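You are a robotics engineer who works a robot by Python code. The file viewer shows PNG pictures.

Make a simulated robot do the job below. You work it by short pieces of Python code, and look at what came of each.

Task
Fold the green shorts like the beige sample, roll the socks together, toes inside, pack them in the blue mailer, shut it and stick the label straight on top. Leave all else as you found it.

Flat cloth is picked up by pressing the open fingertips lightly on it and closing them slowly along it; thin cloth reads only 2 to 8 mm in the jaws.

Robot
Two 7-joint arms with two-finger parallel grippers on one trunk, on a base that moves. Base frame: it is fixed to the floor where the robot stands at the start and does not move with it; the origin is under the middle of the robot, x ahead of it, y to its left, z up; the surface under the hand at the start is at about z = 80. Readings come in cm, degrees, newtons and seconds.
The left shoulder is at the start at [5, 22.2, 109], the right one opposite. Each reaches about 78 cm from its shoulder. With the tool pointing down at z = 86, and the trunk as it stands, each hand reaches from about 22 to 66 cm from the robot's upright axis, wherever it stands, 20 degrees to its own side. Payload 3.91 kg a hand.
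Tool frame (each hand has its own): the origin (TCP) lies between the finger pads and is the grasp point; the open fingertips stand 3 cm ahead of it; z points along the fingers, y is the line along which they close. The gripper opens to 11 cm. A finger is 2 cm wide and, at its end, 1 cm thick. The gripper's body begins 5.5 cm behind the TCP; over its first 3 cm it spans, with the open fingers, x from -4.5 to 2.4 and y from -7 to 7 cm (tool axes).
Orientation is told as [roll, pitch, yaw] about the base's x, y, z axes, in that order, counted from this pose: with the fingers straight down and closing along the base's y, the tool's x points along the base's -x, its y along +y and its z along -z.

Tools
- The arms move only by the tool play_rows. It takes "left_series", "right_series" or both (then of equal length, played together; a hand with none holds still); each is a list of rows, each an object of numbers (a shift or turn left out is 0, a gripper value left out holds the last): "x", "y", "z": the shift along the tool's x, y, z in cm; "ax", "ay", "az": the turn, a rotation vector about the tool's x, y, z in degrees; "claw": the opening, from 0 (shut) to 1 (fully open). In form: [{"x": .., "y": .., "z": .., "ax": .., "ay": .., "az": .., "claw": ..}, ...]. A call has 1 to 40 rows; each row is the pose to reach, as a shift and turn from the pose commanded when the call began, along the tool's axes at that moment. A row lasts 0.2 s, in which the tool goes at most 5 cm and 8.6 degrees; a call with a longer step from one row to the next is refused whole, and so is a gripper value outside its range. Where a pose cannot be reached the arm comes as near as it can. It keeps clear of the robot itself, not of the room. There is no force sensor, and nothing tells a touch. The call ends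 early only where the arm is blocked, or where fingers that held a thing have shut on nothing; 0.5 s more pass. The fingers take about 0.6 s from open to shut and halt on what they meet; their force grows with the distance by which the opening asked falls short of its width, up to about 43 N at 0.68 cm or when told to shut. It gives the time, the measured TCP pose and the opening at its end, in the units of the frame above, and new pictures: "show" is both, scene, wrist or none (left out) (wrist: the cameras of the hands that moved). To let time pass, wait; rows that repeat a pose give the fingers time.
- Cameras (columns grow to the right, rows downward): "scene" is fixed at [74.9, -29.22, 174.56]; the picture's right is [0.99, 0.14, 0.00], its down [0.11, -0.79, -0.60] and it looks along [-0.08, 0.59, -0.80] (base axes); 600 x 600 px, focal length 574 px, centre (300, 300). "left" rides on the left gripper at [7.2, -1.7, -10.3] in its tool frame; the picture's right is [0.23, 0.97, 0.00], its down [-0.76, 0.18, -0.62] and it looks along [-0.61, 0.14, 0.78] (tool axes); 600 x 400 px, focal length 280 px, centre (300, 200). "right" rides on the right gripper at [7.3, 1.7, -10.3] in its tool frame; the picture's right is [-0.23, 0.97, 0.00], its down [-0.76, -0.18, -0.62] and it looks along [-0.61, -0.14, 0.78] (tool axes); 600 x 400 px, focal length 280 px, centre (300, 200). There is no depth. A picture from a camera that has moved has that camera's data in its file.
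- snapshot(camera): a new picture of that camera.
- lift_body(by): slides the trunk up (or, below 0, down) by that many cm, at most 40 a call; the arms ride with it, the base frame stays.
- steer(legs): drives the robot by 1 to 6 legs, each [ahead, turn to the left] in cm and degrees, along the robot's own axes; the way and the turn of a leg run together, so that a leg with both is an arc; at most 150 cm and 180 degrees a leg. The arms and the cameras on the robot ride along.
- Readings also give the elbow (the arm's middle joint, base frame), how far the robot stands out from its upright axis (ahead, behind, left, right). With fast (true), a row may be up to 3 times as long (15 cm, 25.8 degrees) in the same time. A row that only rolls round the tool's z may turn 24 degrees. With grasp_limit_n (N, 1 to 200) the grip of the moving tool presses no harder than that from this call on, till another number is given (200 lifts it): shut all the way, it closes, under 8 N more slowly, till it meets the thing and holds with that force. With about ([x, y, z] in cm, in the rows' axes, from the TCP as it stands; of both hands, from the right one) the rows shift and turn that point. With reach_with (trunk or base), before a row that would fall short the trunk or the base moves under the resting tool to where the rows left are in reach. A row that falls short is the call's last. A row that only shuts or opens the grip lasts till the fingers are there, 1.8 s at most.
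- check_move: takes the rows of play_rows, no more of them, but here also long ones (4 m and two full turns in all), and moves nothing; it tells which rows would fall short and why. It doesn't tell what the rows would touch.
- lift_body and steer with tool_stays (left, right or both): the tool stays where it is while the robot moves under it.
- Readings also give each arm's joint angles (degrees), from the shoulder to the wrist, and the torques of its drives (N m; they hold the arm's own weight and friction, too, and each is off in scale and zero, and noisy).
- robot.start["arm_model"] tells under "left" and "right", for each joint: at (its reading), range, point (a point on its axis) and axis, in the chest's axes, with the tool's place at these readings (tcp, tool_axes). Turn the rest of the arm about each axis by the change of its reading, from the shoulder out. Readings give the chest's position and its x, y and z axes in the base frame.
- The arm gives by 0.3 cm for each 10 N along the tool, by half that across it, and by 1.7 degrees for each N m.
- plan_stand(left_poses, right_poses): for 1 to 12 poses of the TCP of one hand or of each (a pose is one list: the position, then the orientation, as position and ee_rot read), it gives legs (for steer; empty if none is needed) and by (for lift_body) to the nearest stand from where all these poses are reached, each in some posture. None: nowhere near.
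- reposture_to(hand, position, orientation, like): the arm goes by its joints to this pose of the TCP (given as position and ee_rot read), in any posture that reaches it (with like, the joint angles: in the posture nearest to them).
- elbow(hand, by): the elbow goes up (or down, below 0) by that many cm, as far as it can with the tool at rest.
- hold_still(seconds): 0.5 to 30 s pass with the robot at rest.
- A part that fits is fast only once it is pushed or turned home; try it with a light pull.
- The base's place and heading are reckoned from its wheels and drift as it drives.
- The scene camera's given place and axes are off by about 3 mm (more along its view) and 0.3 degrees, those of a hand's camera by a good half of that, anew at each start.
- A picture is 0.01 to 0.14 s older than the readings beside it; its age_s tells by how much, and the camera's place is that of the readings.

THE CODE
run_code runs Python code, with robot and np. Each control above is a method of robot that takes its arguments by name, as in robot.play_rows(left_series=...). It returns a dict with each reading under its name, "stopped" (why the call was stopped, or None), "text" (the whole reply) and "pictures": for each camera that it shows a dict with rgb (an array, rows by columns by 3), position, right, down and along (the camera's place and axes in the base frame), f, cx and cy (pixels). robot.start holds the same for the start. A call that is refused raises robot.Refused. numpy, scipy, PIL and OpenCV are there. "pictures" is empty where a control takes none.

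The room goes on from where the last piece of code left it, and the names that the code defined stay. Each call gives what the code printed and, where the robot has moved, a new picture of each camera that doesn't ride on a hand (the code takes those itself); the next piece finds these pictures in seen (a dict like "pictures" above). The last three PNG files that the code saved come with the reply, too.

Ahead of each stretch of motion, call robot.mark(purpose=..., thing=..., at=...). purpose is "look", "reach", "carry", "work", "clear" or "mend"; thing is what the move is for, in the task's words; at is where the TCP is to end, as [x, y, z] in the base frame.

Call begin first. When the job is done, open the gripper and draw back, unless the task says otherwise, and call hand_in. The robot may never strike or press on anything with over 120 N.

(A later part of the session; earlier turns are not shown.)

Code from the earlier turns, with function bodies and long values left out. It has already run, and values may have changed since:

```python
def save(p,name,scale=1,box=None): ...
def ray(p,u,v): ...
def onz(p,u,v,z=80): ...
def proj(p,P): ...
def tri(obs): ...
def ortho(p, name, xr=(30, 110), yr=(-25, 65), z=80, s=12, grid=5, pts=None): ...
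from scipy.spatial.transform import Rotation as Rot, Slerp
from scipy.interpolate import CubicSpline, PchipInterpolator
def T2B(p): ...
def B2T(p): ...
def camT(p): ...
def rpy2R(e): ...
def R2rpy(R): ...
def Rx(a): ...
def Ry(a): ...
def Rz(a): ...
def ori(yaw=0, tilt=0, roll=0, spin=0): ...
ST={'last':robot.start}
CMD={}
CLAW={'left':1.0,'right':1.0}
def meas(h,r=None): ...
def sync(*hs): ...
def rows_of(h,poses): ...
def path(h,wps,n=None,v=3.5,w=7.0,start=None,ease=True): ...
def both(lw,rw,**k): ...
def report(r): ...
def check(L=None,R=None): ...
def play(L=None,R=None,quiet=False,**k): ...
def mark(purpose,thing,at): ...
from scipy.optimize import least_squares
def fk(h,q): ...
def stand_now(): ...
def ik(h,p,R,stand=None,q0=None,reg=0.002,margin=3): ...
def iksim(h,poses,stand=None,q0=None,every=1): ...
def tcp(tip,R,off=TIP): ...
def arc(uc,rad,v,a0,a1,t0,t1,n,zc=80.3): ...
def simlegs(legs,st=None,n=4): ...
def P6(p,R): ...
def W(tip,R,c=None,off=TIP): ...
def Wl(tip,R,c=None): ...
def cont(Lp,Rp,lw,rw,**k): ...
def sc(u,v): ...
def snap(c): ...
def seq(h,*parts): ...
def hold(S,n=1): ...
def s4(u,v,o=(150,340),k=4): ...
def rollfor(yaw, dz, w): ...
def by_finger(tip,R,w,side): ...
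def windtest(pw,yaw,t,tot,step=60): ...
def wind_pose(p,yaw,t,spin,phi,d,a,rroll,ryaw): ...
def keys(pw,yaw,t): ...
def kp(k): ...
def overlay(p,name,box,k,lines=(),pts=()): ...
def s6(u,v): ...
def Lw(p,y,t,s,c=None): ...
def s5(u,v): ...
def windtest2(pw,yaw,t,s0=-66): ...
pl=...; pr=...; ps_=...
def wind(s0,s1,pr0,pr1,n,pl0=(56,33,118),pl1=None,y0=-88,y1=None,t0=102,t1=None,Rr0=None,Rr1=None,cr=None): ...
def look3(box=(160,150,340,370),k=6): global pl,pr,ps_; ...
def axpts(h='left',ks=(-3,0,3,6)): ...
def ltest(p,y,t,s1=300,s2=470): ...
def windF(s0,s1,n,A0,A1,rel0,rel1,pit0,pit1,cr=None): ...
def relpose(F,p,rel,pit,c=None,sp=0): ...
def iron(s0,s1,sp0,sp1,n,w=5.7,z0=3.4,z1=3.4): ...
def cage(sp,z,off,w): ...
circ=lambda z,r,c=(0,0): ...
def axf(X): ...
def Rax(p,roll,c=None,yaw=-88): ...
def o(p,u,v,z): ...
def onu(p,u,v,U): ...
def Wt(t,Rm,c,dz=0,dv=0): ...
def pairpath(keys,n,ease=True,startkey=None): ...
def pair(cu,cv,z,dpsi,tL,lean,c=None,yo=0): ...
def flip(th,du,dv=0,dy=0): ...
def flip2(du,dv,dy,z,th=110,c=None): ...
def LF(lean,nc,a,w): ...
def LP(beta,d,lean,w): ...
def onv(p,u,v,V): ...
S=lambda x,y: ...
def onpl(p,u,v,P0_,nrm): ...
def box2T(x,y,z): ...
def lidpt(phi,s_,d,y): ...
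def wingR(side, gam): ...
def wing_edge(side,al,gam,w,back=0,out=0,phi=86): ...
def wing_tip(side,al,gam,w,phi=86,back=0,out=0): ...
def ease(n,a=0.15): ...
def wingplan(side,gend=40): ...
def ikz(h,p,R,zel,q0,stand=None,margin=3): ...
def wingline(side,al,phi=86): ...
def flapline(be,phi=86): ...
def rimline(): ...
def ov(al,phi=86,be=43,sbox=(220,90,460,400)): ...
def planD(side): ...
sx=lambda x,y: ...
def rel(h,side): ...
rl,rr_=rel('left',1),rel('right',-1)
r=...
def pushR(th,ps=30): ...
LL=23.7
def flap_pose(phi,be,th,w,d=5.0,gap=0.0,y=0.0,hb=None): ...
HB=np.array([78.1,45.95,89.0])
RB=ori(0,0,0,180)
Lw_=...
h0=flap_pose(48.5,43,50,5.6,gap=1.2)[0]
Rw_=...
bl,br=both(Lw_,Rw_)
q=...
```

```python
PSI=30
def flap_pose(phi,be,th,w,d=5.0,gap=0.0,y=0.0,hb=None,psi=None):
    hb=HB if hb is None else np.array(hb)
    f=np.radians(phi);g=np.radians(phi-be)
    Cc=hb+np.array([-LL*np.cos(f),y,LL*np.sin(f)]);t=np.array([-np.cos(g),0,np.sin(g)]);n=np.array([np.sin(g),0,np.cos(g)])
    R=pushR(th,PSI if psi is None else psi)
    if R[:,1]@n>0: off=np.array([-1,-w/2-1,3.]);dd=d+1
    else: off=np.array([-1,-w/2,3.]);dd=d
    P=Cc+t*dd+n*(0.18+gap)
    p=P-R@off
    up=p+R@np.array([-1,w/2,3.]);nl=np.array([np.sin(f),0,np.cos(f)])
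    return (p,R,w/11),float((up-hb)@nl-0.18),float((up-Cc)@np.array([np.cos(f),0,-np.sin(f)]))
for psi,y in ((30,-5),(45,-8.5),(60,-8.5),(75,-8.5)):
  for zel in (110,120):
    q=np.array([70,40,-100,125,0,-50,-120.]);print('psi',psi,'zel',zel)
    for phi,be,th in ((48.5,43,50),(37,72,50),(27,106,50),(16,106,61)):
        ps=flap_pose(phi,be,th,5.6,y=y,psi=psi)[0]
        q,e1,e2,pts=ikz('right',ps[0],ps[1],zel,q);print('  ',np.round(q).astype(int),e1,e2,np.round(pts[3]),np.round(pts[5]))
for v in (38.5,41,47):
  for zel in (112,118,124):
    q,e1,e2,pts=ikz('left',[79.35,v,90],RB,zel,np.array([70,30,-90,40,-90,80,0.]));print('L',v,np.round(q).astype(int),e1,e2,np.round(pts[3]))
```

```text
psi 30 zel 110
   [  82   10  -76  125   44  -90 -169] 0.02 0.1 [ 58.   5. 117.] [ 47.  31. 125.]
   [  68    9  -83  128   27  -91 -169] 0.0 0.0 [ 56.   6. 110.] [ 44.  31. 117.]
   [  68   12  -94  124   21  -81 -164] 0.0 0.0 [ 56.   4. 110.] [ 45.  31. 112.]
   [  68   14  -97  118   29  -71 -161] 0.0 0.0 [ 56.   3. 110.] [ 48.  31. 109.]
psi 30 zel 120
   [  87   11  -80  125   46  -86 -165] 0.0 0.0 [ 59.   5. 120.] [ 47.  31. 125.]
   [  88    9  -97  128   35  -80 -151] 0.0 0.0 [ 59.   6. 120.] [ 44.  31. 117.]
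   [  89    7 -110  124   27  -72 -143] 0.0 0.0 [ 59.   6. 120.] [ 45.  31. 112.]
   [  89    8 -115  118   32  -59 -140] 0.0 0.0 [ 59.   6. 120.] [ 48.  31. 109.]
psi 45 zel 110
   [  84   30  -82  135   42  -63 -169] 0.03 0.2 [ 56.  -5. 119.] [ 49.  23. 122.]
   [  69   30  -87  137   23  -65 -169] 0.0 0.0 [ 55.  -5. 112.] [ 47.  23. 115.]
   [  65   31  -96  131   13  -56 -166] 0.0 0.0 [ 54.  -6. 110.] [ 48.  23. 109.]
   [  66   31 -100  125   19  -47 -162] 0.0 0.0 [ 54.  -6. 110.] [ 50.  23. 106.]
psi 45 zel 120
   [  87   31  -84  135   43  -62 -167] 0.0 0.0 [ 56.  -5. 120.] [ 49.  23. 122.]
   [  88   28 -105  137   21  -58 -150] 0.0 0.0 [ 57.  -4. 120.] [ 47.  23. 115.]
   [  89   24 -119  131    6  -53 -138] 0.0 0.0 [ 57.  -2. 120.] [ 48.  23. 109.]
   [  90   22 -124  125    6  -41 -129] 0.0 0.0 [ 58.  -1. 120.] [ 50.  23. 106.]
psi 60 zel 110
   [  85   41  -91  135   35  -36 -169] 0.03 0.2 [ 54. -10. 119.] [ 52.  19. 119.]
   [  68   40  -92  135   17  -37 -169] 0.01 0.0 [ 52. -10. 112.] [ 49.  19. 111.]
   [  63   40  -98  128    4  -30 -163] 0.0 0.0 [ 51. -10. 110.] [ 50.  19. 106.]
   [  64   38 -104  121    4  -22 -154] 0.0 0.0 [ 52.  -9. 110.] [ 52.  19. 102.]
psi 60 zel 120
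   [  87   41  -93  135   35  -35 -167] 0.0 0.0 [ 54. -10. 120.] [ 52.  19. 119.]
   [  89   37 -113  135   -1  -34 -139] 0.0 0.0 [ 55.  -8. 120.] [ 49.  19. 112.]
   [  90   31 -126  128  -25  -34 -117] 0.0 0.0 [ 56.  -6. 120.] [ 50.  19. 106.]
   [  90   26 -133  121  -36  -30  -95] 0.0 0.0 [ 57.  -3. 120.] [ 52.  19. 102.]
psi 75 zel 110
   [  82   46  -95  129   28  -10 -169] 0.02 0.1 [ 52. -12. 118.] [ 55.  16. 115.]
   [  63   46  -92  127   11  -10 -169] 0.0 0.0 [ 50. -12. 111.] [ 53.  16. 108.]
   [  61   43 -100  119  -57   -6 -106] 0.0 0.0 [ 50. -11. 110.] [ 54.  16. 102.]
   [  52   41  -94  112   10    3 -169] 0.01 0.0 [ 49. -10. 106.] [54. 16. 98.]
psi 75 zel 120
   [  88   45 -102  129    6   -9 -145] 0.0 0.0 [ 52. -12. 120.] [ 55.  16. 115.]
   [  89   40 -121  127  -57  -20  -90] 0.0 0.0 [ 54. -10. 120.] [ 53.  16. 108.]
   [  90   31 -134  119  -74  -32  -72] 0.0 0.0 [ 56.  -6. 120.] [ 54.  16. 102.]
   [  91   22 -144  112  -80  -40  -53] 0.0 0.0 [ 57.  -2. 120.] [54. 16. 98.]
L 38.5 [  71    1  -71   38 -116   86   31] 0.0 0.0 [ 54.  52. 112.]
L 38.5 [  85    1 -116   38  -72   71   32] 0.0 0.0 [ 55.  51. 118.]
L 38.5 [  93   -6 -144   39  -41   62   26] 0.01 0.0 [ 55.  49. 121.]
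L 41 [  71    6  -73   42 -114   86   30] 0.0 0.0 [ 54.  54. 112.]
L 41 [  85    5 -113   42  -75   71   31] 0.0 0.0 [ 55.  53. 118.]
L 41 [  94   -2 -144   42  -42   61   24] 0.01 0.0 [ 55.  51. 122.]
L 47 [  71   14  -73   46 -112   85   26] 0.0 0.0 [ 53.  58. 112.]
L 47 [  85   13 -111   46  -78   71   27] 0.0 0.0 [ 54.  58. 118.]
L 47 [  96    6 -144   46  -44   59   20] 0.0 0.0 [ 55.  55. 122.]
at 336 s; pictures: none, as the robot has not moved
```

```python
def fkT(h,q):
    st=stand_now();Rc=Rz(st[2]);c=np.array([st[0],st[1],st[3]]);a,B,pts=fk(h,q)
    return Rc@a+c,Rc@B,(Rc@pts.T).T+c
def boxpts(x0,x1,y0,y1,z0,z1,st=0.7):
    g=np.meshgrid(*[np.linspace(a,b,max(2,int(abs(b-a)/st)+1)) for a,b in ((x0,x1),(y0,y1),(z0,z1))]);return np.stack([k.ravel() for k in g],1)
BODY=np.vstack([boxpts(-2.4,2.4,-7,7,-12,-5.5),boxpts(-4.7,-2.4,-3.5,3.5,-12,-5.5),boxpts(2.4,9.7,-3.5,3.5,-12.5,-9),boxpts(-4.5,4.5,-4.5,4.5,-24,-12,1.5)])
def fingers(w):
    a=np.vstack([boxpts(-1,1,w/2,w/2+1,0,3,.5),boxpts(-1.1,1.1,w/2,w/2+1.6,-5.5,0,.5)]);b=a*[1,-1,1];return np.vstack([a,b])
from scipy.spatial import cKDTree
def mailer_cloud(phi,be):
    P=[boxpts(-24.2,0.1,-14.15,14.15,-9,0.2,0.5)+HB]
    P.append([lidpt(phi,s,-0.18,y) for s in np.arange(0,23.8,.4) for y in np.arange(-13.5,13.6,.5)])
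    P.append([lidpt(phi,s,d,sd*13.5) for sd in (-1,1) for s in np.arange(0,23,.5) for d in np.arange(0,8.1,.5) if s<23-d*0.31 and d<s*1.2])
    b=np.radians(be);P.append([lidpt(phi,23.7+l*np.cos(b)+.18*np.sin(b),l*np.sin(b)-.18*np.cos(b),y) for l in np.arange(0,7.9,.39) for y in np.arange(-12.9,13,.5)])
    return cKDTree(np.vstack(P))
def clearance(poses,tree,c0):
    out=[];c=c0
    for p,R,cl in poses:
        c=cl if cl is not None else c
        B=BODY@R.T+p;F=fingers(c*11)@R.T+p
        out.append((round(float(tree.query(B)[0].min()),1),round(float(tree.query(F)[0].min()),1),round(float(min(B[:,2].min(),F[:,2].min())),1)))
    return out
tr=mailer_cloud(48.5,43)
q0=np.array(ST['last']['left_joint angles']);q1=ikz('left',[80.6,44,93],RB,118,np.array([85,5,-113,42,-75,71,31.]))[0]
js=[fkT('left',q0+(q1-q0)*k) for k in np.linspace(0,1,13)]
for (p,R,pts),c in zip(js,clearance([(p,R,1.0) for p,R,_ in js],tr,1)): print(np.round(p,1),np.round(R[:,2],2),c)
```

```text
[52.2 64.4 92.6] [ 0.65 -0.76 -0.  ] (9.9, 4.5, 87.9)
[58.  64.8 89.5] [ 0.71 -0.69 -0.14] (5.9, 0.1, 85.6)
[63.6 65.2 87.2] [ 0.75 -0.61 -0.27] (2.8, 0.1, 84.0)
[68.8 65.3 85.5] [ 0.77 -0.5  -0.38] (1.7, 0.1, 83.1)
[73.4 65.2 84.5] [ 0.78 -0.4  -0.49] (0.5, 0.1, 81.8)
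[77.4 64.6 84. ] [ 0.76 -0.29 -0.58] (0.0, 0.0, 81.0)
[80.5 63.4 84. ] [ 0.72 -0.2  -0.67] (0.1, 0.1, 80.9)
[82.8 61.6 84.5] [ 0.65 -0.12 -0.75] (0.1, 0.1, 81.2)
[84.2 59.2 85.4] [ 0.56 -0.06 -0.83] (0.0, 0.9, 82.1)
[84.6 56.  86.6] [ 0.45 -0.02 -0.89] (0.1, 2.8, 83.3)
[84.1 52.4 88.3] [ 0.31 -0.   -0.95] (1.6, 3.9, 85.0)
[82.8 48.3 90.4] [ 0.16  0.   -0.99] (3.1, 3.5, 87.2)
[80.6 44.  93. ] [-0. -0. -1.] (4.5, 1.6, 90.0)
at 336 s; pictures: none, as the robot has not moved
```

```python
def jointblend(h,q0,q1,pts,n):
    """TCP along pts, wrist joints blended linearly"""
    P=np.array(pts,float);t=np.r_[0,np.cumsum(np.linalg.norm(np.diff(P,axis=0),axis=1))];t/=t[-1]
    out=[]
    for k in ease(n):
        p=PchipInterpolator(t,P)(k);ql=q0+(q1-q0)*k
        s=least_squares(lambda x:np.r_[fkT(h,np.r_[x,ql[4:]])[0]-p,0.002*(x-ql[:4])],ql[:4])
        q=np.r_[s.x,ql[4:]];out.append((p,fkT(h,q)[1],q))
    # blend away the model error at both ends
    return out
VS=41.0
pe=np.array([80.5,VS+0.5,92.5])
q1=ikz('left',pe,RB,118,np.array([85,5,-113,42,-75,71,31.]))[0]
jb=jointblend('left',q0,q1,[CMD['left'][0],[58,69,95],[71,68,97.5],[81,58,97],pe],20)
c0=CLAW['left']
bl=[(p,R,c0+(1-c0)*min(1,max(0,(i-9)/7))) for i,(p,R,q) in enumerate(jb)]
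# merge the last bit of descent into the same flow
bl=bl[:-2]+path('left',[(np.array([79.35,VS,90.0]),RB,1.0)],n=5,start=bl[-3])
for ps,c in zip(bl,clearance(bl,tr,c0)): print(np.round(ps[0],1),np.round(ps[1][:,2],2),c)
PSI=70;YP=-7.7
h0=flap_pose(48.5,43,55,5.6,gap=1.0,y=YP)[0];print(h0[0])
Rm=CMD['right'][1]@Rot.from_rotvec(0.5*(Rot.from_matrix(CMD['right'][1].T@h0[1]).as_rotvec())).as_matrix()
br=path('right',[(np.array([54.5,25.0,103.]),Rm,6.3/11),(h0[0]+[0,-7,0.8],h0[1],5.6/11),h0],n=len(bl))
for ps,c in zip(br,clearance(br,tr,CLAW['right'])): print(np.round(ps[0],1),c)
fold=[flap_pose(phi,be,th,5.6,y=YP)[0] for phi,be,th in ((48.5,43,55),(48,52,55),(43,62,54),(37,72,53),(31,85,52),(28.5,96,51),(27,106,50),(21,106,56),(16,106,61))]
check(bl+[bl[-1]]*len(fold),br+fold)
```

```text
[52.7 64.8 92.8] [ 0.67 -0.74 -0.01] (9.9, 3.1, 88.1)
[53.7 66.1 93.3] [ 0.72 -0.69 -0.04] (10.0, 3.2, 88.8)
[55.6 68.  94.1] [ 0.79 -0.61 -0.09] (9.7, 4.4, 89.9)
[58. 69. 95.] [ 0.84 -0.53 -0.14] (8.6, 4.8, 91.1)
[60.8 68.9 95.8] [ 0.86 -0.47 -0.18] (7.8, 4.0, 92.1)
[64.  68.8 96.5] [ 0.88 -0.43 -0.22] (5.6, 3.9, 93.1)
[67.2 68.5 97.1] [ 0.88 -0.39 -0.28] (4.6, 3.7, 94.0)
[70.1 68.1 97.5] [ 0.87 -0.35 -0.34] (3.9, 3.4, 94.7)
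[72.8 67.4 97.5] [ 0.86 -0.31 -0.41] (2.9, 2.9, 95.0)
[75.7 65.7 97.4] [ 0.82 -0.29 -0.49] (1.2, 2.3, 94.7)
[78.4 63.2 97.3] [ 0.77 -0.27 -0.57] (0.2, 2.6, 94.3)
[80.3 60.5 97.2] [ 0.71 -0.25 -0.66] (0.7, 4.5, 94.0)
[81.  57.8 97. ] [ 0.63 -0.23 -0.74] (2.3, 5.5, 93.6)
[81.  55.2 96.6] [ 0.54 -0.2  -0.82] (2.8, 5.0, 93.1)
[81.  52.5 96. ] [ 0.43 -0.16 -0.89] (3.2, 4.2, 92.5)
[80.9 49.5 95.2] [ 0.31 -0.1  -0.94] (3.5, 3.2, 91.8)
[80.8 46.4 94.2] [ 0.19 -0.05 -0.98] (3.7, 2.3, 91.0)
[80.7 43.7 93.3] [ 0.09 -0.01 -1.  ] (3.9, 1.5, 90.2)
[80.5 43.4 92.9] [ 0.08 -0.01 -1.  ] (3.6, 1.2, 89.8)
[80.2 42.7 92.1] [ 0.05 -0.01 -1.  ] (3.0, 0.8, 89.0)
[79.8 42.  91.2] [ 0.03 -0.   -1.  ] (2.4, 0.5, 88.2)
[79.5 41.3 90.4] [ 0.01 -0.   -1.  ] (1.8, 0.3, 87.4)
[79.4 41.  90. ] [ 0. -0. -1.] (1.5, 0.2, 87.0)
[ 58.52189379  35.77294228 112.2897337 ]
[52.7 27.3 92.8] (9.7, 3.3, 88.0)
[52.7 27.1 93.2] (9.9, 3.6, 88.5)
[52.8 26.7 94. ] (10.3, 4.2, 89.2)
[52.9 26.3 95.1] (10.7, 5.1, 90.3)
[53.1 25.8 96.5] (11.3, 6.1, 91.6)
[53.4 25.5 98. ] (12.0, 6.0, 93.0)
[53.7 25.2 99.4] (12.7, 6.2, 94.4)
[ 54.   25.1 100.8] (13.5, 6.3, 95.8)
[ 54.3  25.  102.3] (13.1, 6.4, 97.3)
[ 54.7  25.  103.7] (12.8, 6.2, 98.8)
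[ 55.3  25.2 105.4] (12.3, 5.1, 100.5)
[ 56.   25.6 107.3] (12.0, 4.0, 102.5)
[ 56.7  26.  109.1] (11.7, 3.2, 104.4)
[ 57.5  26.7 110.8] (11.4, 3.0, 106.2)
[ 58.   27.4 112.1] (11.0, 3.0, 107.7)
[ 58.4  28.2 112.9] (10.6, 2.8, 108.5)
[ 58.5  29.  113.1] (10.0, 2.4, 108.8)
[ 58.5  30.4 113.1] (8.8, 1.8, 108.7)
[ 58.5  32.1 112.9] (7.1, 1.7, 108.6)
[ 58.5  33.6 112.7] (5.6, 1.5, 108.4)
[ 58.5  34.8 112.5] (4.5, 1.3, 108.2)
[ 58.5  35.5 112.4] (3.7, 1.1, 108.0)
[ 58.5  35.8 112.3] (3.5, 1.0, 108.0)
every row is in reach
at 336 s; pictures: scene
```

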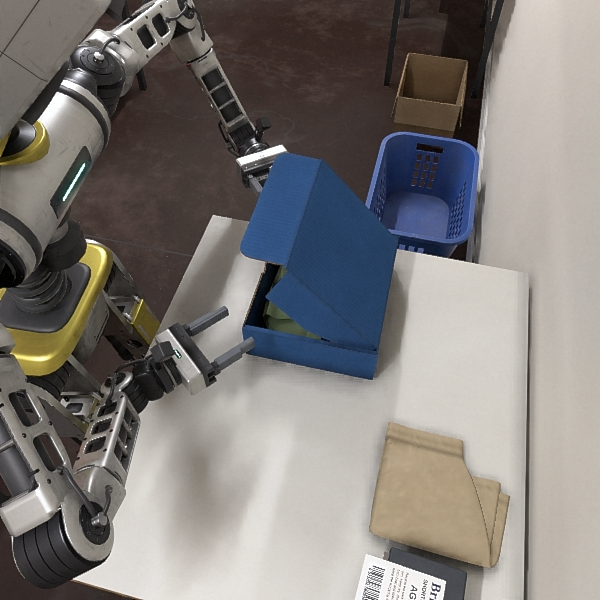

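```python
pe=np.array([80.8,VS+1,95.0])
q1=ikz('left',pe,RB,120,np.array([85,5,-113,42,-75,71,31.]))[0]
jb=jointblend('left',q0,q1,[CMD['left'][0],[58,69.5,95.5],[72,70.5,99],[82.8,60,100],pe],21)
bl=[(p,R,c0+(1-c0)*min(1,max(0,(i-11)/7))) for i,(p,R,q) in enumerate(jb)]
cl_=clearance(bl,tr,c0);print(min(c[0] for c in cl_),min(c[1] for c in cl_))
for (p,R,q) in jb[::3]:
    pts=fkT('left',q)[2];fa=np.linspace(pts[3],pts[5],12);print(np.round(q).astype(int),np.round(pts[3]),np.round(pts[5]),round(tr.query(fa)[0].min(),1))
br=path('right',[(np.array([54.5,25.0,103.]),Rm,6.3/11),(h0[0]+[0,-7,0.8],h0[1],5.6/11),h0],n=len(bl))
r=check(bl,br)
if 'every row' in r['text'] and min(c[0] for c in cl_)>1.8:
    mark('reach','front flap of the mailer',h0[0])
    r=play(bl,br)
    look3();ov(89,48.5,43,(160,100,440,420))
```

```text
3.4 3.1
[  61   85 -123   95 -141  -66   17] [ 26.  80. 118.] [40. 79. 93.] 23.7
[  67   92 -119  100 -133  -47   19] [ 23.  80. 120.] [42. 79. 98.] 24.4
[  76   86 -113  100 -122  -23   21] [ 27.  80. 120.] [ 50.  77. 103.] 19.9
[  85   73 -110   93 -110    1   22] [ 33.  79. 120.] [ 59.  74. 108.] 14.9
[  92   53 -110   82  -99   25   24] [ 43.  75. 121.] [ 69.  65. 113.] 10.3
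[  96   35 -111   72  -88   49   26] [ 50.  68. 123.] [ 75.  56. 116.] 12.1
[  91   11 -110   48  -78   72   28] [ 55.  57. 121.] [ 80.  44. 115.] 11.9
every row is in reach
left T [80.73 41.96 94.96] err [-0.07 -0.04 -0.04] rot err 0.2 z [-0.  0. -1.] w 10.98 q [90.0, 4.9, -112.5, 39.6, -72.3, 75.9, 28.0] elb [ 55.  53. 120.]
right T [ 58.27  35.8  112.21] err [-0.25  0.02 -0.08] rot err 0.6 z [ 0.19  0.94 -0.28] w 5.73 q [116.2, 34.3, -126.1, 129.5, -38.8, -17.3, -78.5] elb [ 53.  -7. 131.]
base T [22.1 28.1] hd 4.2 chest z 121.18 out [70.0, 29.0, 30.0, 45.0] stopped None t 341.1
at 341 s; pictures: scene, r.png, l.png, s.png
```

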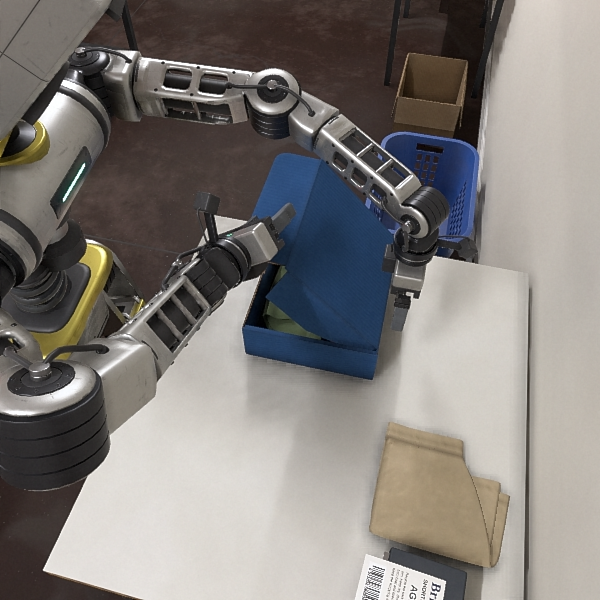

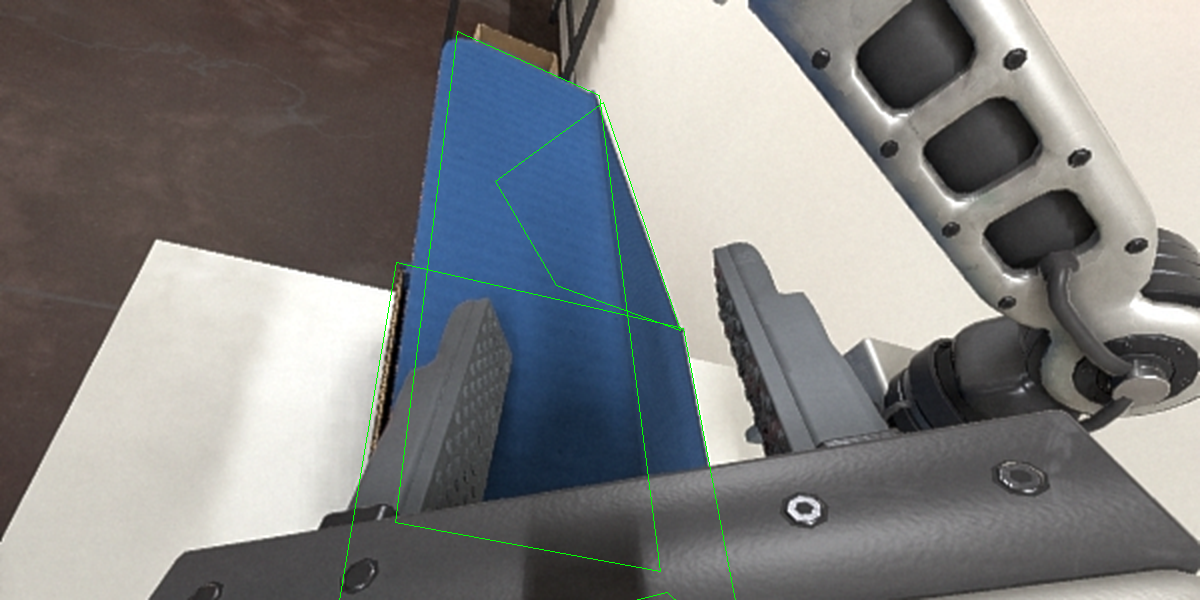

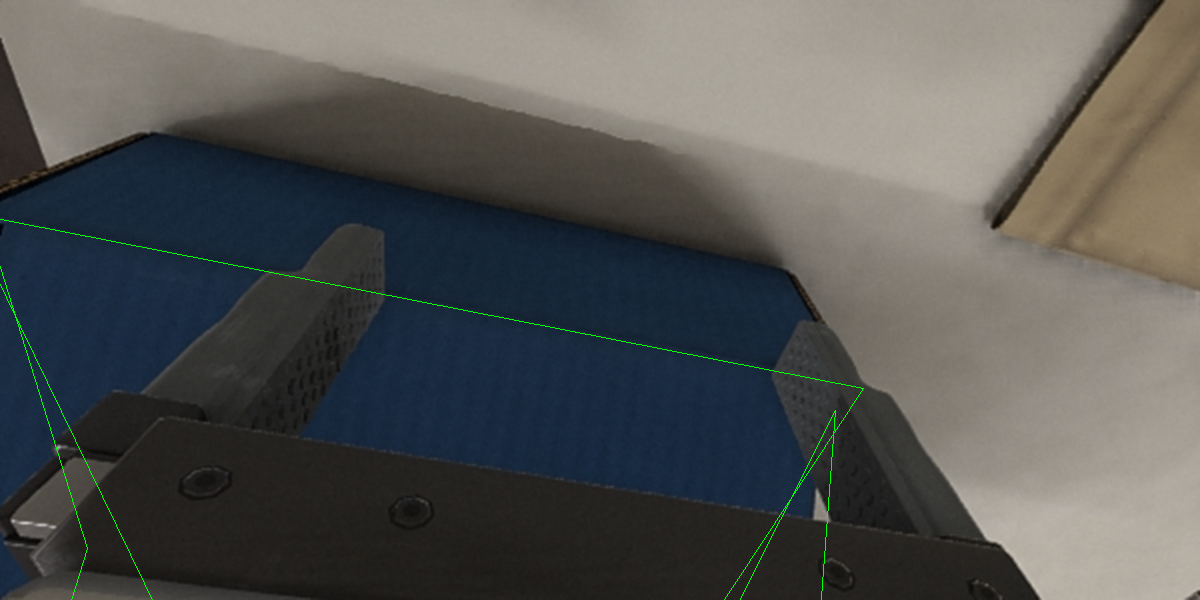

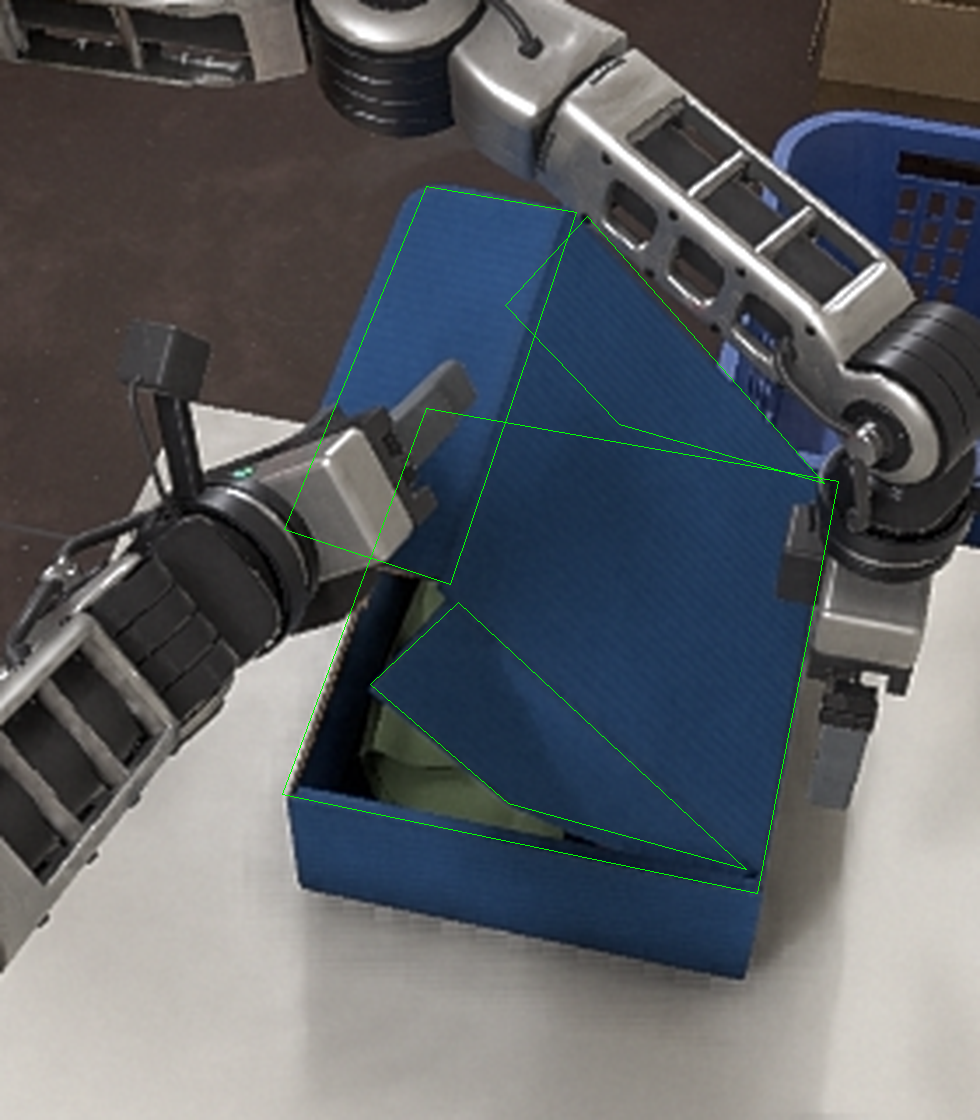

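```python
print(o(pl,152,132,80),o(pl,790,270,80))
ub=(o(pl,152,132,80)[0]+o(pl,790,270,80)[0])/2
key=np.array([(48.5,42,55),(48,52,55),(43,62,54),(37,72,53),(31.5,85,52),(29,96,51),(27.5,106,50)])
tt=np.linspace(0,1,len(key));ki=PchipInterpolator(tt,key)
hb2=HB+[0.25,0,0]
fold=[flap_pose(*ki(k),5.6,y=YP,hb=HB+(hb2-HB)*min(1,2*k))[0] for k in ease(18)]
fold=[(p+[0.2,0,0],R,None) for p,R,c in fold]   # the right arm reads 0.2 short in u here
sl=path('left',[(np.array([80.0,VS+0.2,91.2]),RB,None),(np.array([ub+1.12,VS,90.0]),RB,None)],n=6)
Ls=sl+[sl[-1]]*len(fold)
Rs=[(h0[0],h0[1],None)]*4+path('right',[(fold[0][0],fold[0][1],None)],n=2)+fold
r=check(Ls,Rs)
if 'every row' in r['text'] and abs(ub-78.2)<0.5:
    mark('work','front flap of the mailer',fold[-1][0])
    r=play(Ls,Rs)
    HB=hb2
    look3();ov(89,27.5,106,(160,170,440,420))
```

```text
[73.4 55.  80. ] [ 71.7 -32.4  80. ]
every row is in reach
at 341 s; pictures: scene
```

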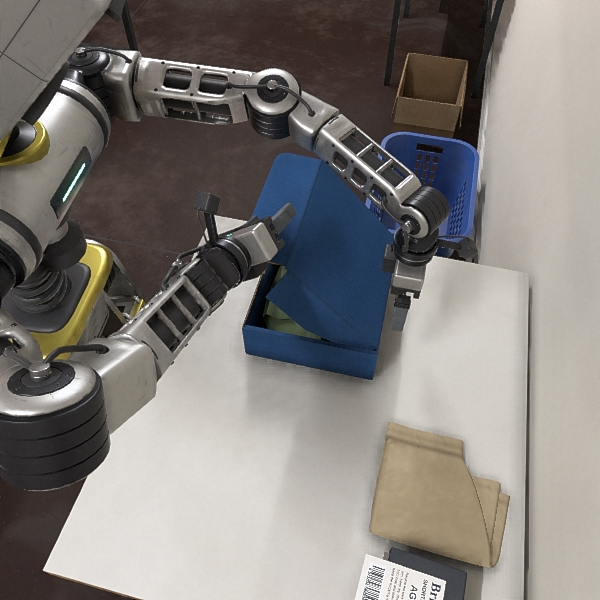

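```python
a_,b_=onz(pl,76,66,80),onz(pl,395,135,80);print(a_,b_)
ub=(a_[0]+b_[0])/2
sl=path('left',[(np.array([80.0,VS+0.2,91.2]),RB,None),(np.array([ub+1.12,VS,90.0]),RB,None)],n=6)
Ls=sl+[sl[-1]]*len(fold)
r=check(Ls,Rs)
if 'every row' in r['text'] and abs(ub-78.2)<0.4:
    mark('work','front flap of the mailer',fold[-1][0])
    r=play(Ls,Rs)
    HB=hb2
    look3();ov(89,27.5,106,(160,170,440,420))
```

```text
[78.1748224  60.56366189 80.        ] [78.37338244 31.94388619 80.        ]
every row is in reach
left T [79.52 41.01 90.08] err [0.13 0.01 0.08] rot err 0.5 z [ 0.01  0.   -1.  ] w 10.98 q [85.7, 4.8, -114.0, 41.9, -74.5, 70.3, 31.2] elb [ 55.  53. 118.]
right T [56.72 35.72 98.38] err [-0.52 -0.05 -0.01] rot err 1.1 z [ 0.2   0.94 -0.27] w 5.78 q [87.2, 32.7, -126.6, 121.6, -54.4, -25.6, -92.1] elb [ 56.  -7. 119.]
base T [22.1 28.1] hd 4.2 chest z 121.13 out [68.0, 29.0, 30.0, 44.0] stopped None t 346.2
at 346 s; pictures: scene, r.png, l.png, s.png
```

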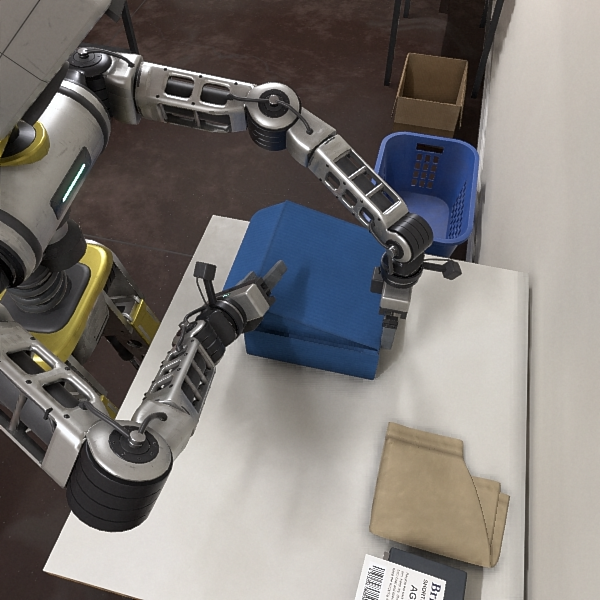

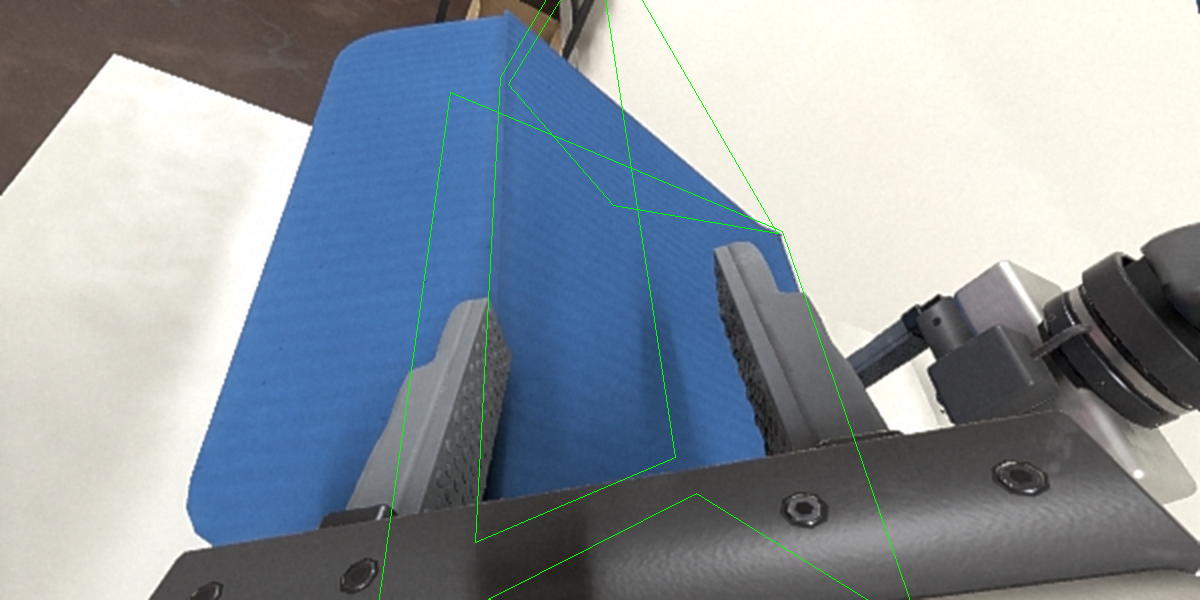

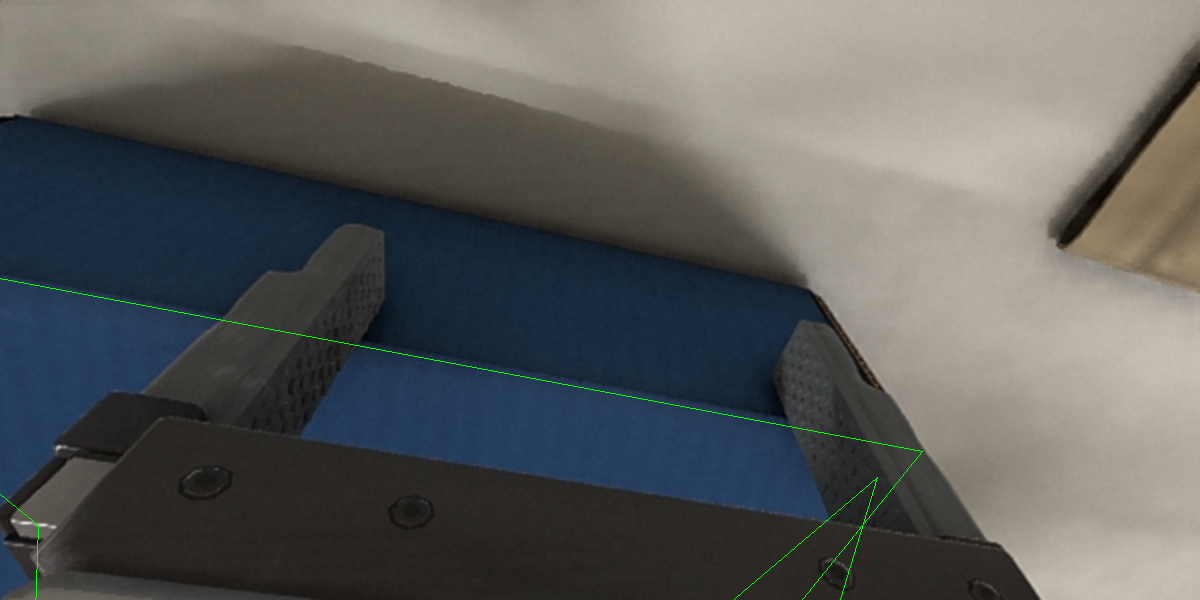

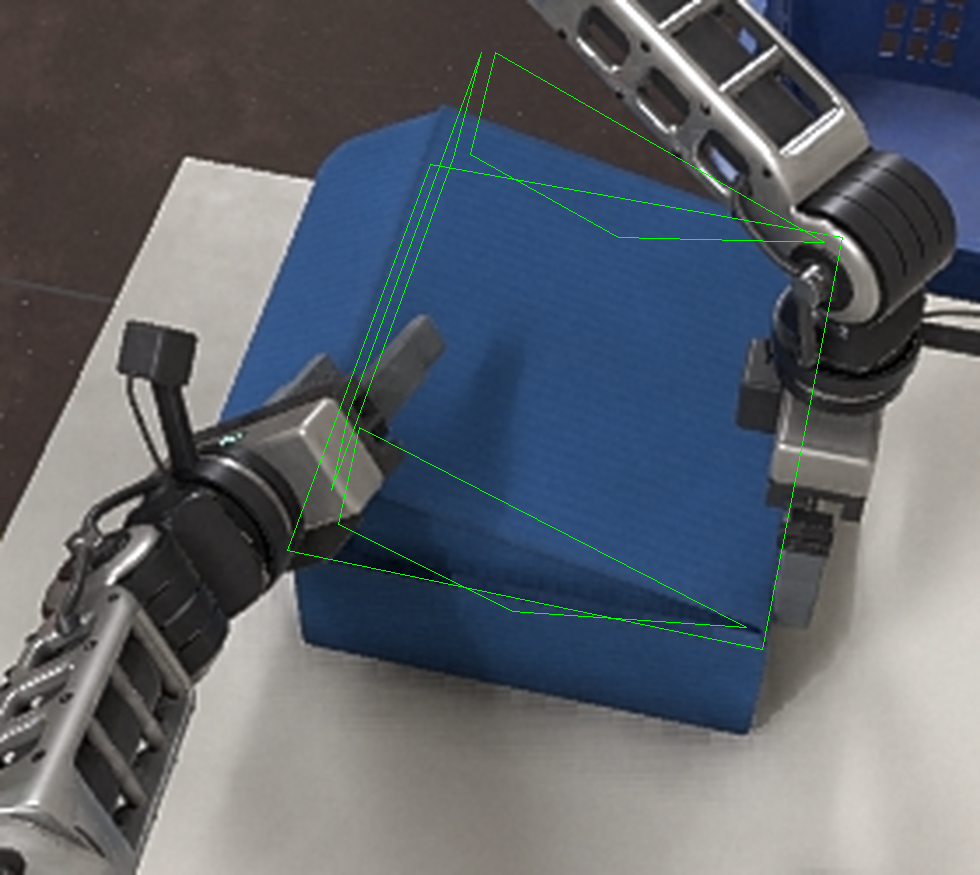

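```python
sx=lambda x,y:(160+x/3.5,170+y/3.5)
Cc,e=tri([(pr,510/2,14/2),(ps_,*sx(445,106))]);print('crease L end',Cc,e)
print('hinge L',onz(pr,780/2,234/2,89.1),'back bottom',onz(pl,18/2,116/2,80),onz(pl,812/2,290/2,80))
# fit phi, beta, flap length from edge pixels
def fitfold(cre,tip,hb):
    def res(x):
        phi,be,l=x;f=np.radians(phi);g=np.radians(phi-be)
        C0=hb+np.array([-LL*np.cos(f),0,LL*np.sin(f)]);T0=C0+l*np.array([-np.cos(g),0,np.sin(g)]);r=[]
        for P0,obs in ((C0,cre),(T0,tip)):
            for p,u,v in obs:
                o_,d_=ray(p,u,v);n=np.cross(d_,[0,1,0]);n/=np.linalg.norm(n);r.append((P0-o_)@n)
        r.append((l-8.0)*0.5)
        return r
    s=least_squares(res,[20,60,8]);return s.x,np.round(s.fun,2)
print(fitfold([(pr,503/2,60/2),(pr,498/2,250/2),(ps_,*sx(435,125)),(ps_,*sx(365,320))],[(pr,318/2,105/2),(pr,215/2,405/2),(ps_,*sx(305,205)),(ps_,*sx(232,395))],HB))
print(ST['last']['right_joint torques'],ST['last']['left_joint torques'])
save(pr,'r.png',2,None);save(ps_,'s.png',6,(200,185,410,390))
```

```text
crease L end [55.19487607 59.21328901 94.91765315] [0.21, 0.21]
hinge L [78.25222698 60.04086798 89.1       ] back bottom [78.38250134 60.51215379 80.        ] [78.57689516 32.01936695 80.        ]
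(array([13.72216625, 41.55930053,  7.8650872 ]), array([ 0.14, -0.02,  0.55,  0.38, -0.03, -0.13,  0.22, -0.09, -0.07]))
[13.5, 1.58, 5.21, -2.98, -0.23, -1.08, -0.15] [14.87, 0.18, 3.69, -0.14, 0.52, 0.83, -0.1]
at 346 s; pictures: r.png, s.png
```

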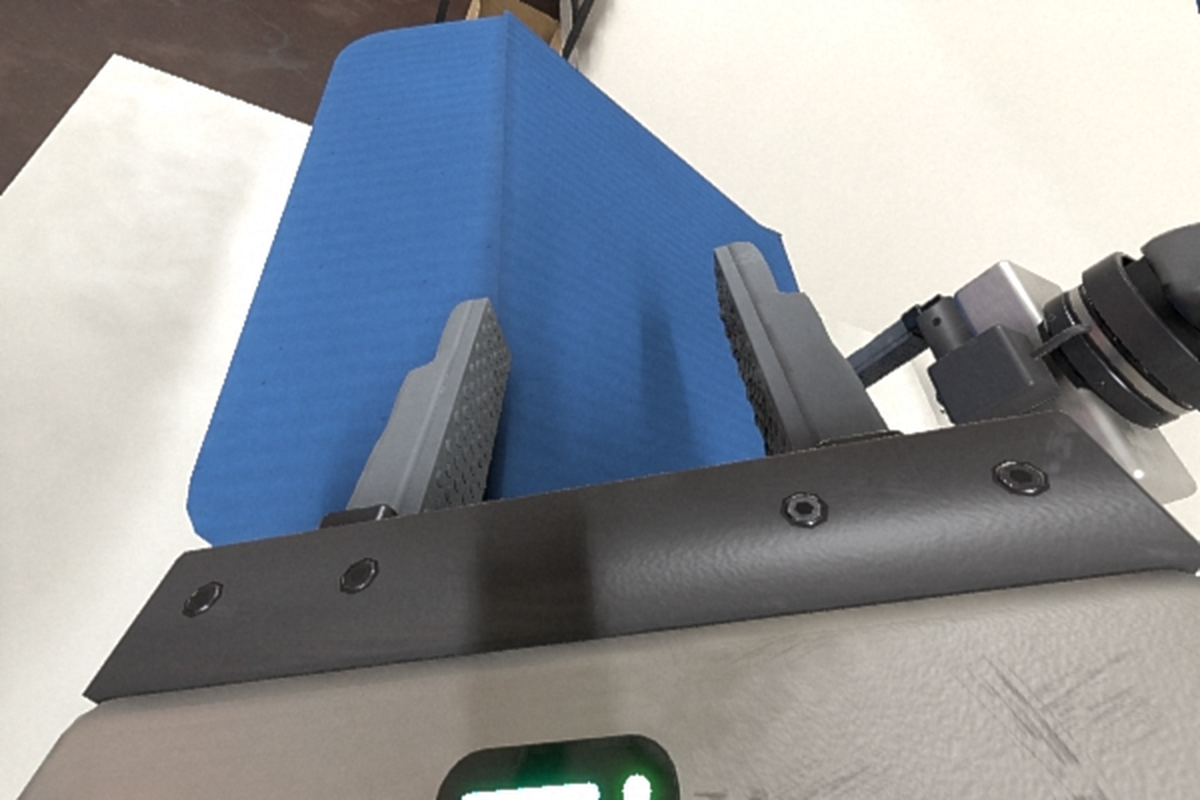

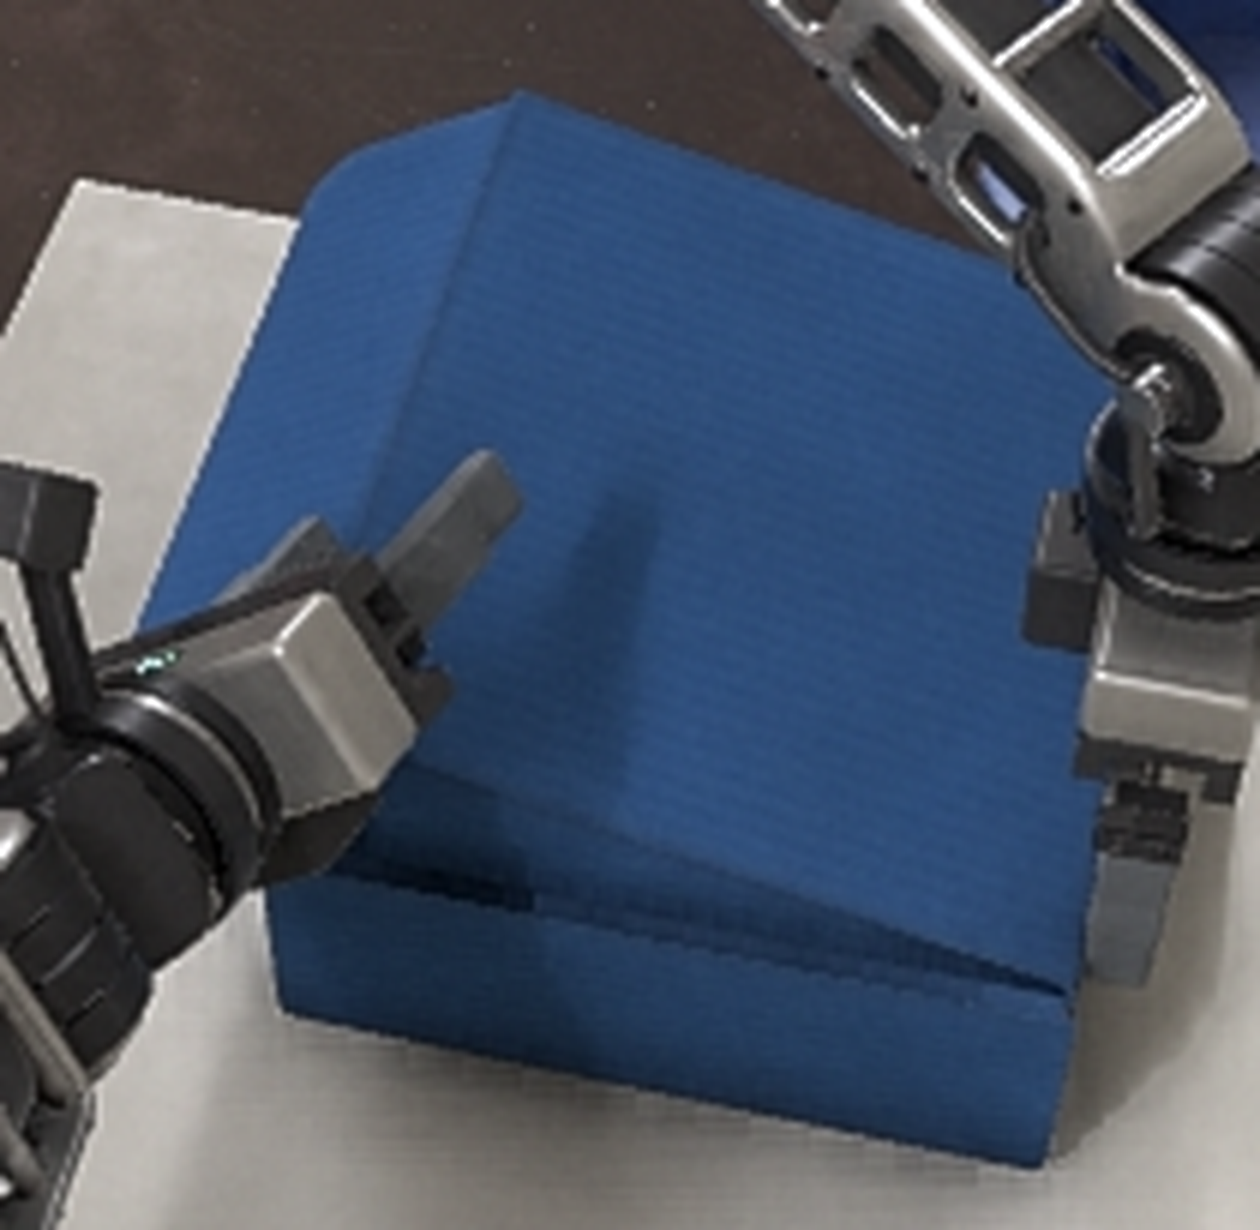

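```python
HB=np.array([78.35,46.05,89.0]);FL=7.85
def lidax(phi):
    f=np.radians(phi);return np.array([-np.cos(f),0,np.sin(f)]),np.array([-np.sin(f),0,-np.cos(f)])   # s, inward normal
def vR(phi,eta,nu,psi):
    s,n=lidax(phi);e,u,p=np.radians([eta,nu,psi])
    b=-s*np.cos(e)-n*np.sin(e);a=-s*np.sin(u)+n*np.cos(u)
    chi=np.arctan(-(a@b)/np.tan(p));vh=np.array([0,1.,0])
    z=a*np.cos(p)+vh*np.sin(p);y=b*np.cos(chi)+vh*np.sin(chi)
    return np.stack([np.cross(y,z),y,z],1),a,b,chi
from scipy.optimize import brentq
def hookpose(phi,be,ovl,nu,psi,vlow,w=10.9,gap=0.0,eta=None):
    s,n=lidax(phi);B=np.radians(be);t=s*np.cos(B)+n*np.sin(B);no=s*np.sin(B)-n*np.cos(B)
    Cc=HB+s*LL;a=vR(phi,50,nu,psi)[1]
    F=Cc+t*FL+no*0.18+a*ovl if ovl>=0 else Cc+t*(FL+ovl)+no*0.18
    F=np.array([F[0],vlow,F[2]]);dep=(F-HB)@n+0.18+gap
    if eta is None: eta=brentq(lambda e:w*np.cos(vR(phi,e,nu,psi)[3])*np.sin(np.radians(e))-dep,5,80)
    R,a,b,chi=vR(phi,eta,nu,psi)
    w=dep/np.cos(chi)/np.sin(np.radians(eta))
    p=F-R@[-1,-w/2,3];U=p+R@[-1,w/2,3]
    return (p,R,w/11),dict(eta=round(eta,1),chi=round(np.degrees(chi),1),w=round(w,2),s_up=round((U-HB)@s,1),v_up=round(U[1],1))
def toppose(phi,s_up,eta,nu,psi,vlow,w=10.9,gap=0.0):
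    s,n=lidax(phi);R,a,b,chi=vR(phi,eta,nu,psi);U=HB+s*s_up-n*(0.18+gap);U[1]=vlow+w*np.sin(chi)
    return (U-R@[-1,w/2,3],R,w/11)
for psi,vlow in ((65,40),(58,40),(50,40),(70,40)):
    print('psi',psi)
    for phi,be,ovl,nu,eta in ((30,42,1.3,22,None),(30,60,1.3,26,None),(30,75,1.2,28,None),(30,90,1.1,28,None),(29,103,0.8,27,None),(27,105,-1,27,55),(25,106,-2.85,27,52),(16,106,-2.85,27,52)):
        ps,inf=hookpose(phi,be,ovl,nu,psi,vlow,eta=eta)
        print('  ',phi,be,np.round(ps[0],1),inf,clearance([ps],mailer_cloud(phi,be),1))
```

```text
psi 65
   30 42 [ 55.3  38.3 100.9] {'eta': 36.9, 'chi': np.float64(6.9), 'w': np.float64(10.9), 's_up': np.float64(20.5), 'v_up': np.float64(41.3)} [(0.3, 0.1, 98.0)]
   30 60 [55.7 38.6 99.6] {'eta': 48.7, 'chi': np.float64(10.2), 'w': np.float64(10.9), 's_up': np.float64(20.1), 'v_up': np.float64(41.9)} [(0.1, 0.2, 95.5)]
   30 75 [56.5 38.8 98.6] {'eta': 55.4, 'chi': np.float64(12.1), 'w': np.float64(10.9), 's_up': np.float64(19.3), 'v_up': np.float64(42.3)} [(0.1, 0.1, 93.8)]
   30 90 [57.9 38.9 97.6] {'eta': 58.0, 'chi': np.float64(13.1), 'w': np.float64(10.9), 's_up': np.float64(17.7), 'v_up': np.float64(42.5)} [(0.1, 0.1, 92.6)]
   29 103 [59.7 38.8 96.5] {'eta': 53.5, 'chi': np.float64(11.8), 'w': np.float64(10.9), 's_up': np.float64(15.4), 'v_up': np.float64(42.2)} [(0.1, 0.0, 91.8)]
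   27 105 [58.8 38.6 97.1] {'eta': 55, 'chi': np.float64(12.3), 'w': np.float64(8.55), 's_up': np.float64(17.3), 'v_up': np.float64(41.8)} [(0.0, 0.1, 92.6)]
   25 106 [58.2 38.3 97.6] {'eta': 52, 'chi': np.float64(11.1), 'w': np.float64(6.51), 's_up': np.float64(18.6), 'v_up': np.float64(41.3)} [(0.1, 0.1, 93.7)]
   16 106 [57.1 38.3 94.4] {'eta': 52, 'chi': np.float64(11.1), 'w': np.float64(6.51), 's_up': np.float64(18.6), 'v_up': np.float64(41.3)} [(0.1, 0.1, 90.0)]
psi 58
   30 42 [ 55.3  38.8 101.2] {'eta': 37.2, 'chi': np.float64(9.3), 'w': np.float64(10.9), 's_up': np.float64(20.6), 'v_up': np.float64(41.8)} [(0.2, 0.2, 98.0)]
   30 60 [55.5 39.3 99.9] {'eta': 49.6, 'chi': np.float64(14.1), 'w': np.float64(10.9), 's_up': np.float64(20.4), 'v_up': np.float64(42.6)} [(0.1, 0.1, 95.5)]
   30 75 [56.3 39.5 98.9] {'eta': 57.4, 'chi': np.float64(17.0), 'w': np.float64(10.9), 's_up': np.float64(19.7), 'v_up': np.float64(43.2)} [(0.1, 0.2, 93.8)]
   30 90 [57.6 39.6 98. ] {'eta': 60.6, 'chi': np.float64(18.6), 'w': np.float64(10.9), 's_up': np.float64(18.3), 'v_up': np.float64(43.5)} [(0.0, 0.1, 92.6)]
   29 103 [59.5 39.4 96.8] {'eta': 55.2, 'chi': np.float64(16.4), 'w': np.float64(10.9), 's_up': np.float64(15.8), 'v_up': np.float64(43.1)} [(0.1, 0.1, 91.8)]
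   27 105 [58.8 39.1 97.4] {'eta': 55, 'chi': np.float64(16.3), 'w': np.float64(8.71), 's_up': np.float64(17.3), 'v_up': np.float64(42.5)} [(0.1, 0.1, 92.6)]
   25 106 [58.2 38.8 97.9] {'eta': 52, 'chi': np.float64(14.8), 'w': np.float64(6.61), 's_up': np.float64(18.6), 'v_up': np.float64(41.7)} [(0.2, 0.1, 93.7)]
   16 106 [57.1 38.8 94.6] {'eta': 52, 'chi': np.float64(14.8), 'w': np.float64(6.61), 's_up': np.float64(18.6), 'v_up': np.float64(41.7)} [(0.2, 0.1, 90.0)]
psi 50
   30 42 [ 55.2  39.5 101.5] {'eta': 37.7, 'chi': np.float64(12.8), 'w': np.float64(10.9), 's_up': np.float64(20.8), 'v_up': np.float64(42.4)} [(0.7, 0.1, 98.0)]
   30 60 [ 55.2  40.1 100.3] {'eta': 51.9, 'chi': np.float64(20.2), 'w': np.float64(10.9), 's_up': np.float64(20.9), 'v_up': np.float64(43.8)} [(0.1, 0.2, 95.4)]
   30 75 [55.6 40.6 99.5] {'eta': 63.7, 'chi': np.float64(26.1), 'w': np.float64(10.9), 's_up': np.float64(21.0), 'v_up': np.float64(44.8)} [(0.1, 0.2, 93.7)]
Traceback (most recent call last):
  File "code161", line 27, in <module>
    ps,inf=hookpose(phi,be,ovl,nu,psi,vlow,eta=eta)
           ~~~~~~~~^^^^^^^^^^^^^^^^^^^^^^^^^^^^^^^^
  File "code161", line 16, in hookpose
    if eta is None: eta=brentq(lambda e:w*np.cos(vR(phi,e,nu,psi)[3])*np.sin(np.radians(e))-dep,5,80)
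                        ~~~~~~^^^^^^^^^^^^^^^^^^^^^^^^^^^^^^^^^^^^^^^^^^^^^^^^^^^^^^^^^^^^^^^^^^^^^^^
ValueError: f(a) and f(b) must have different signs
at 346 s; pictures: none, as the robot has not moved
```

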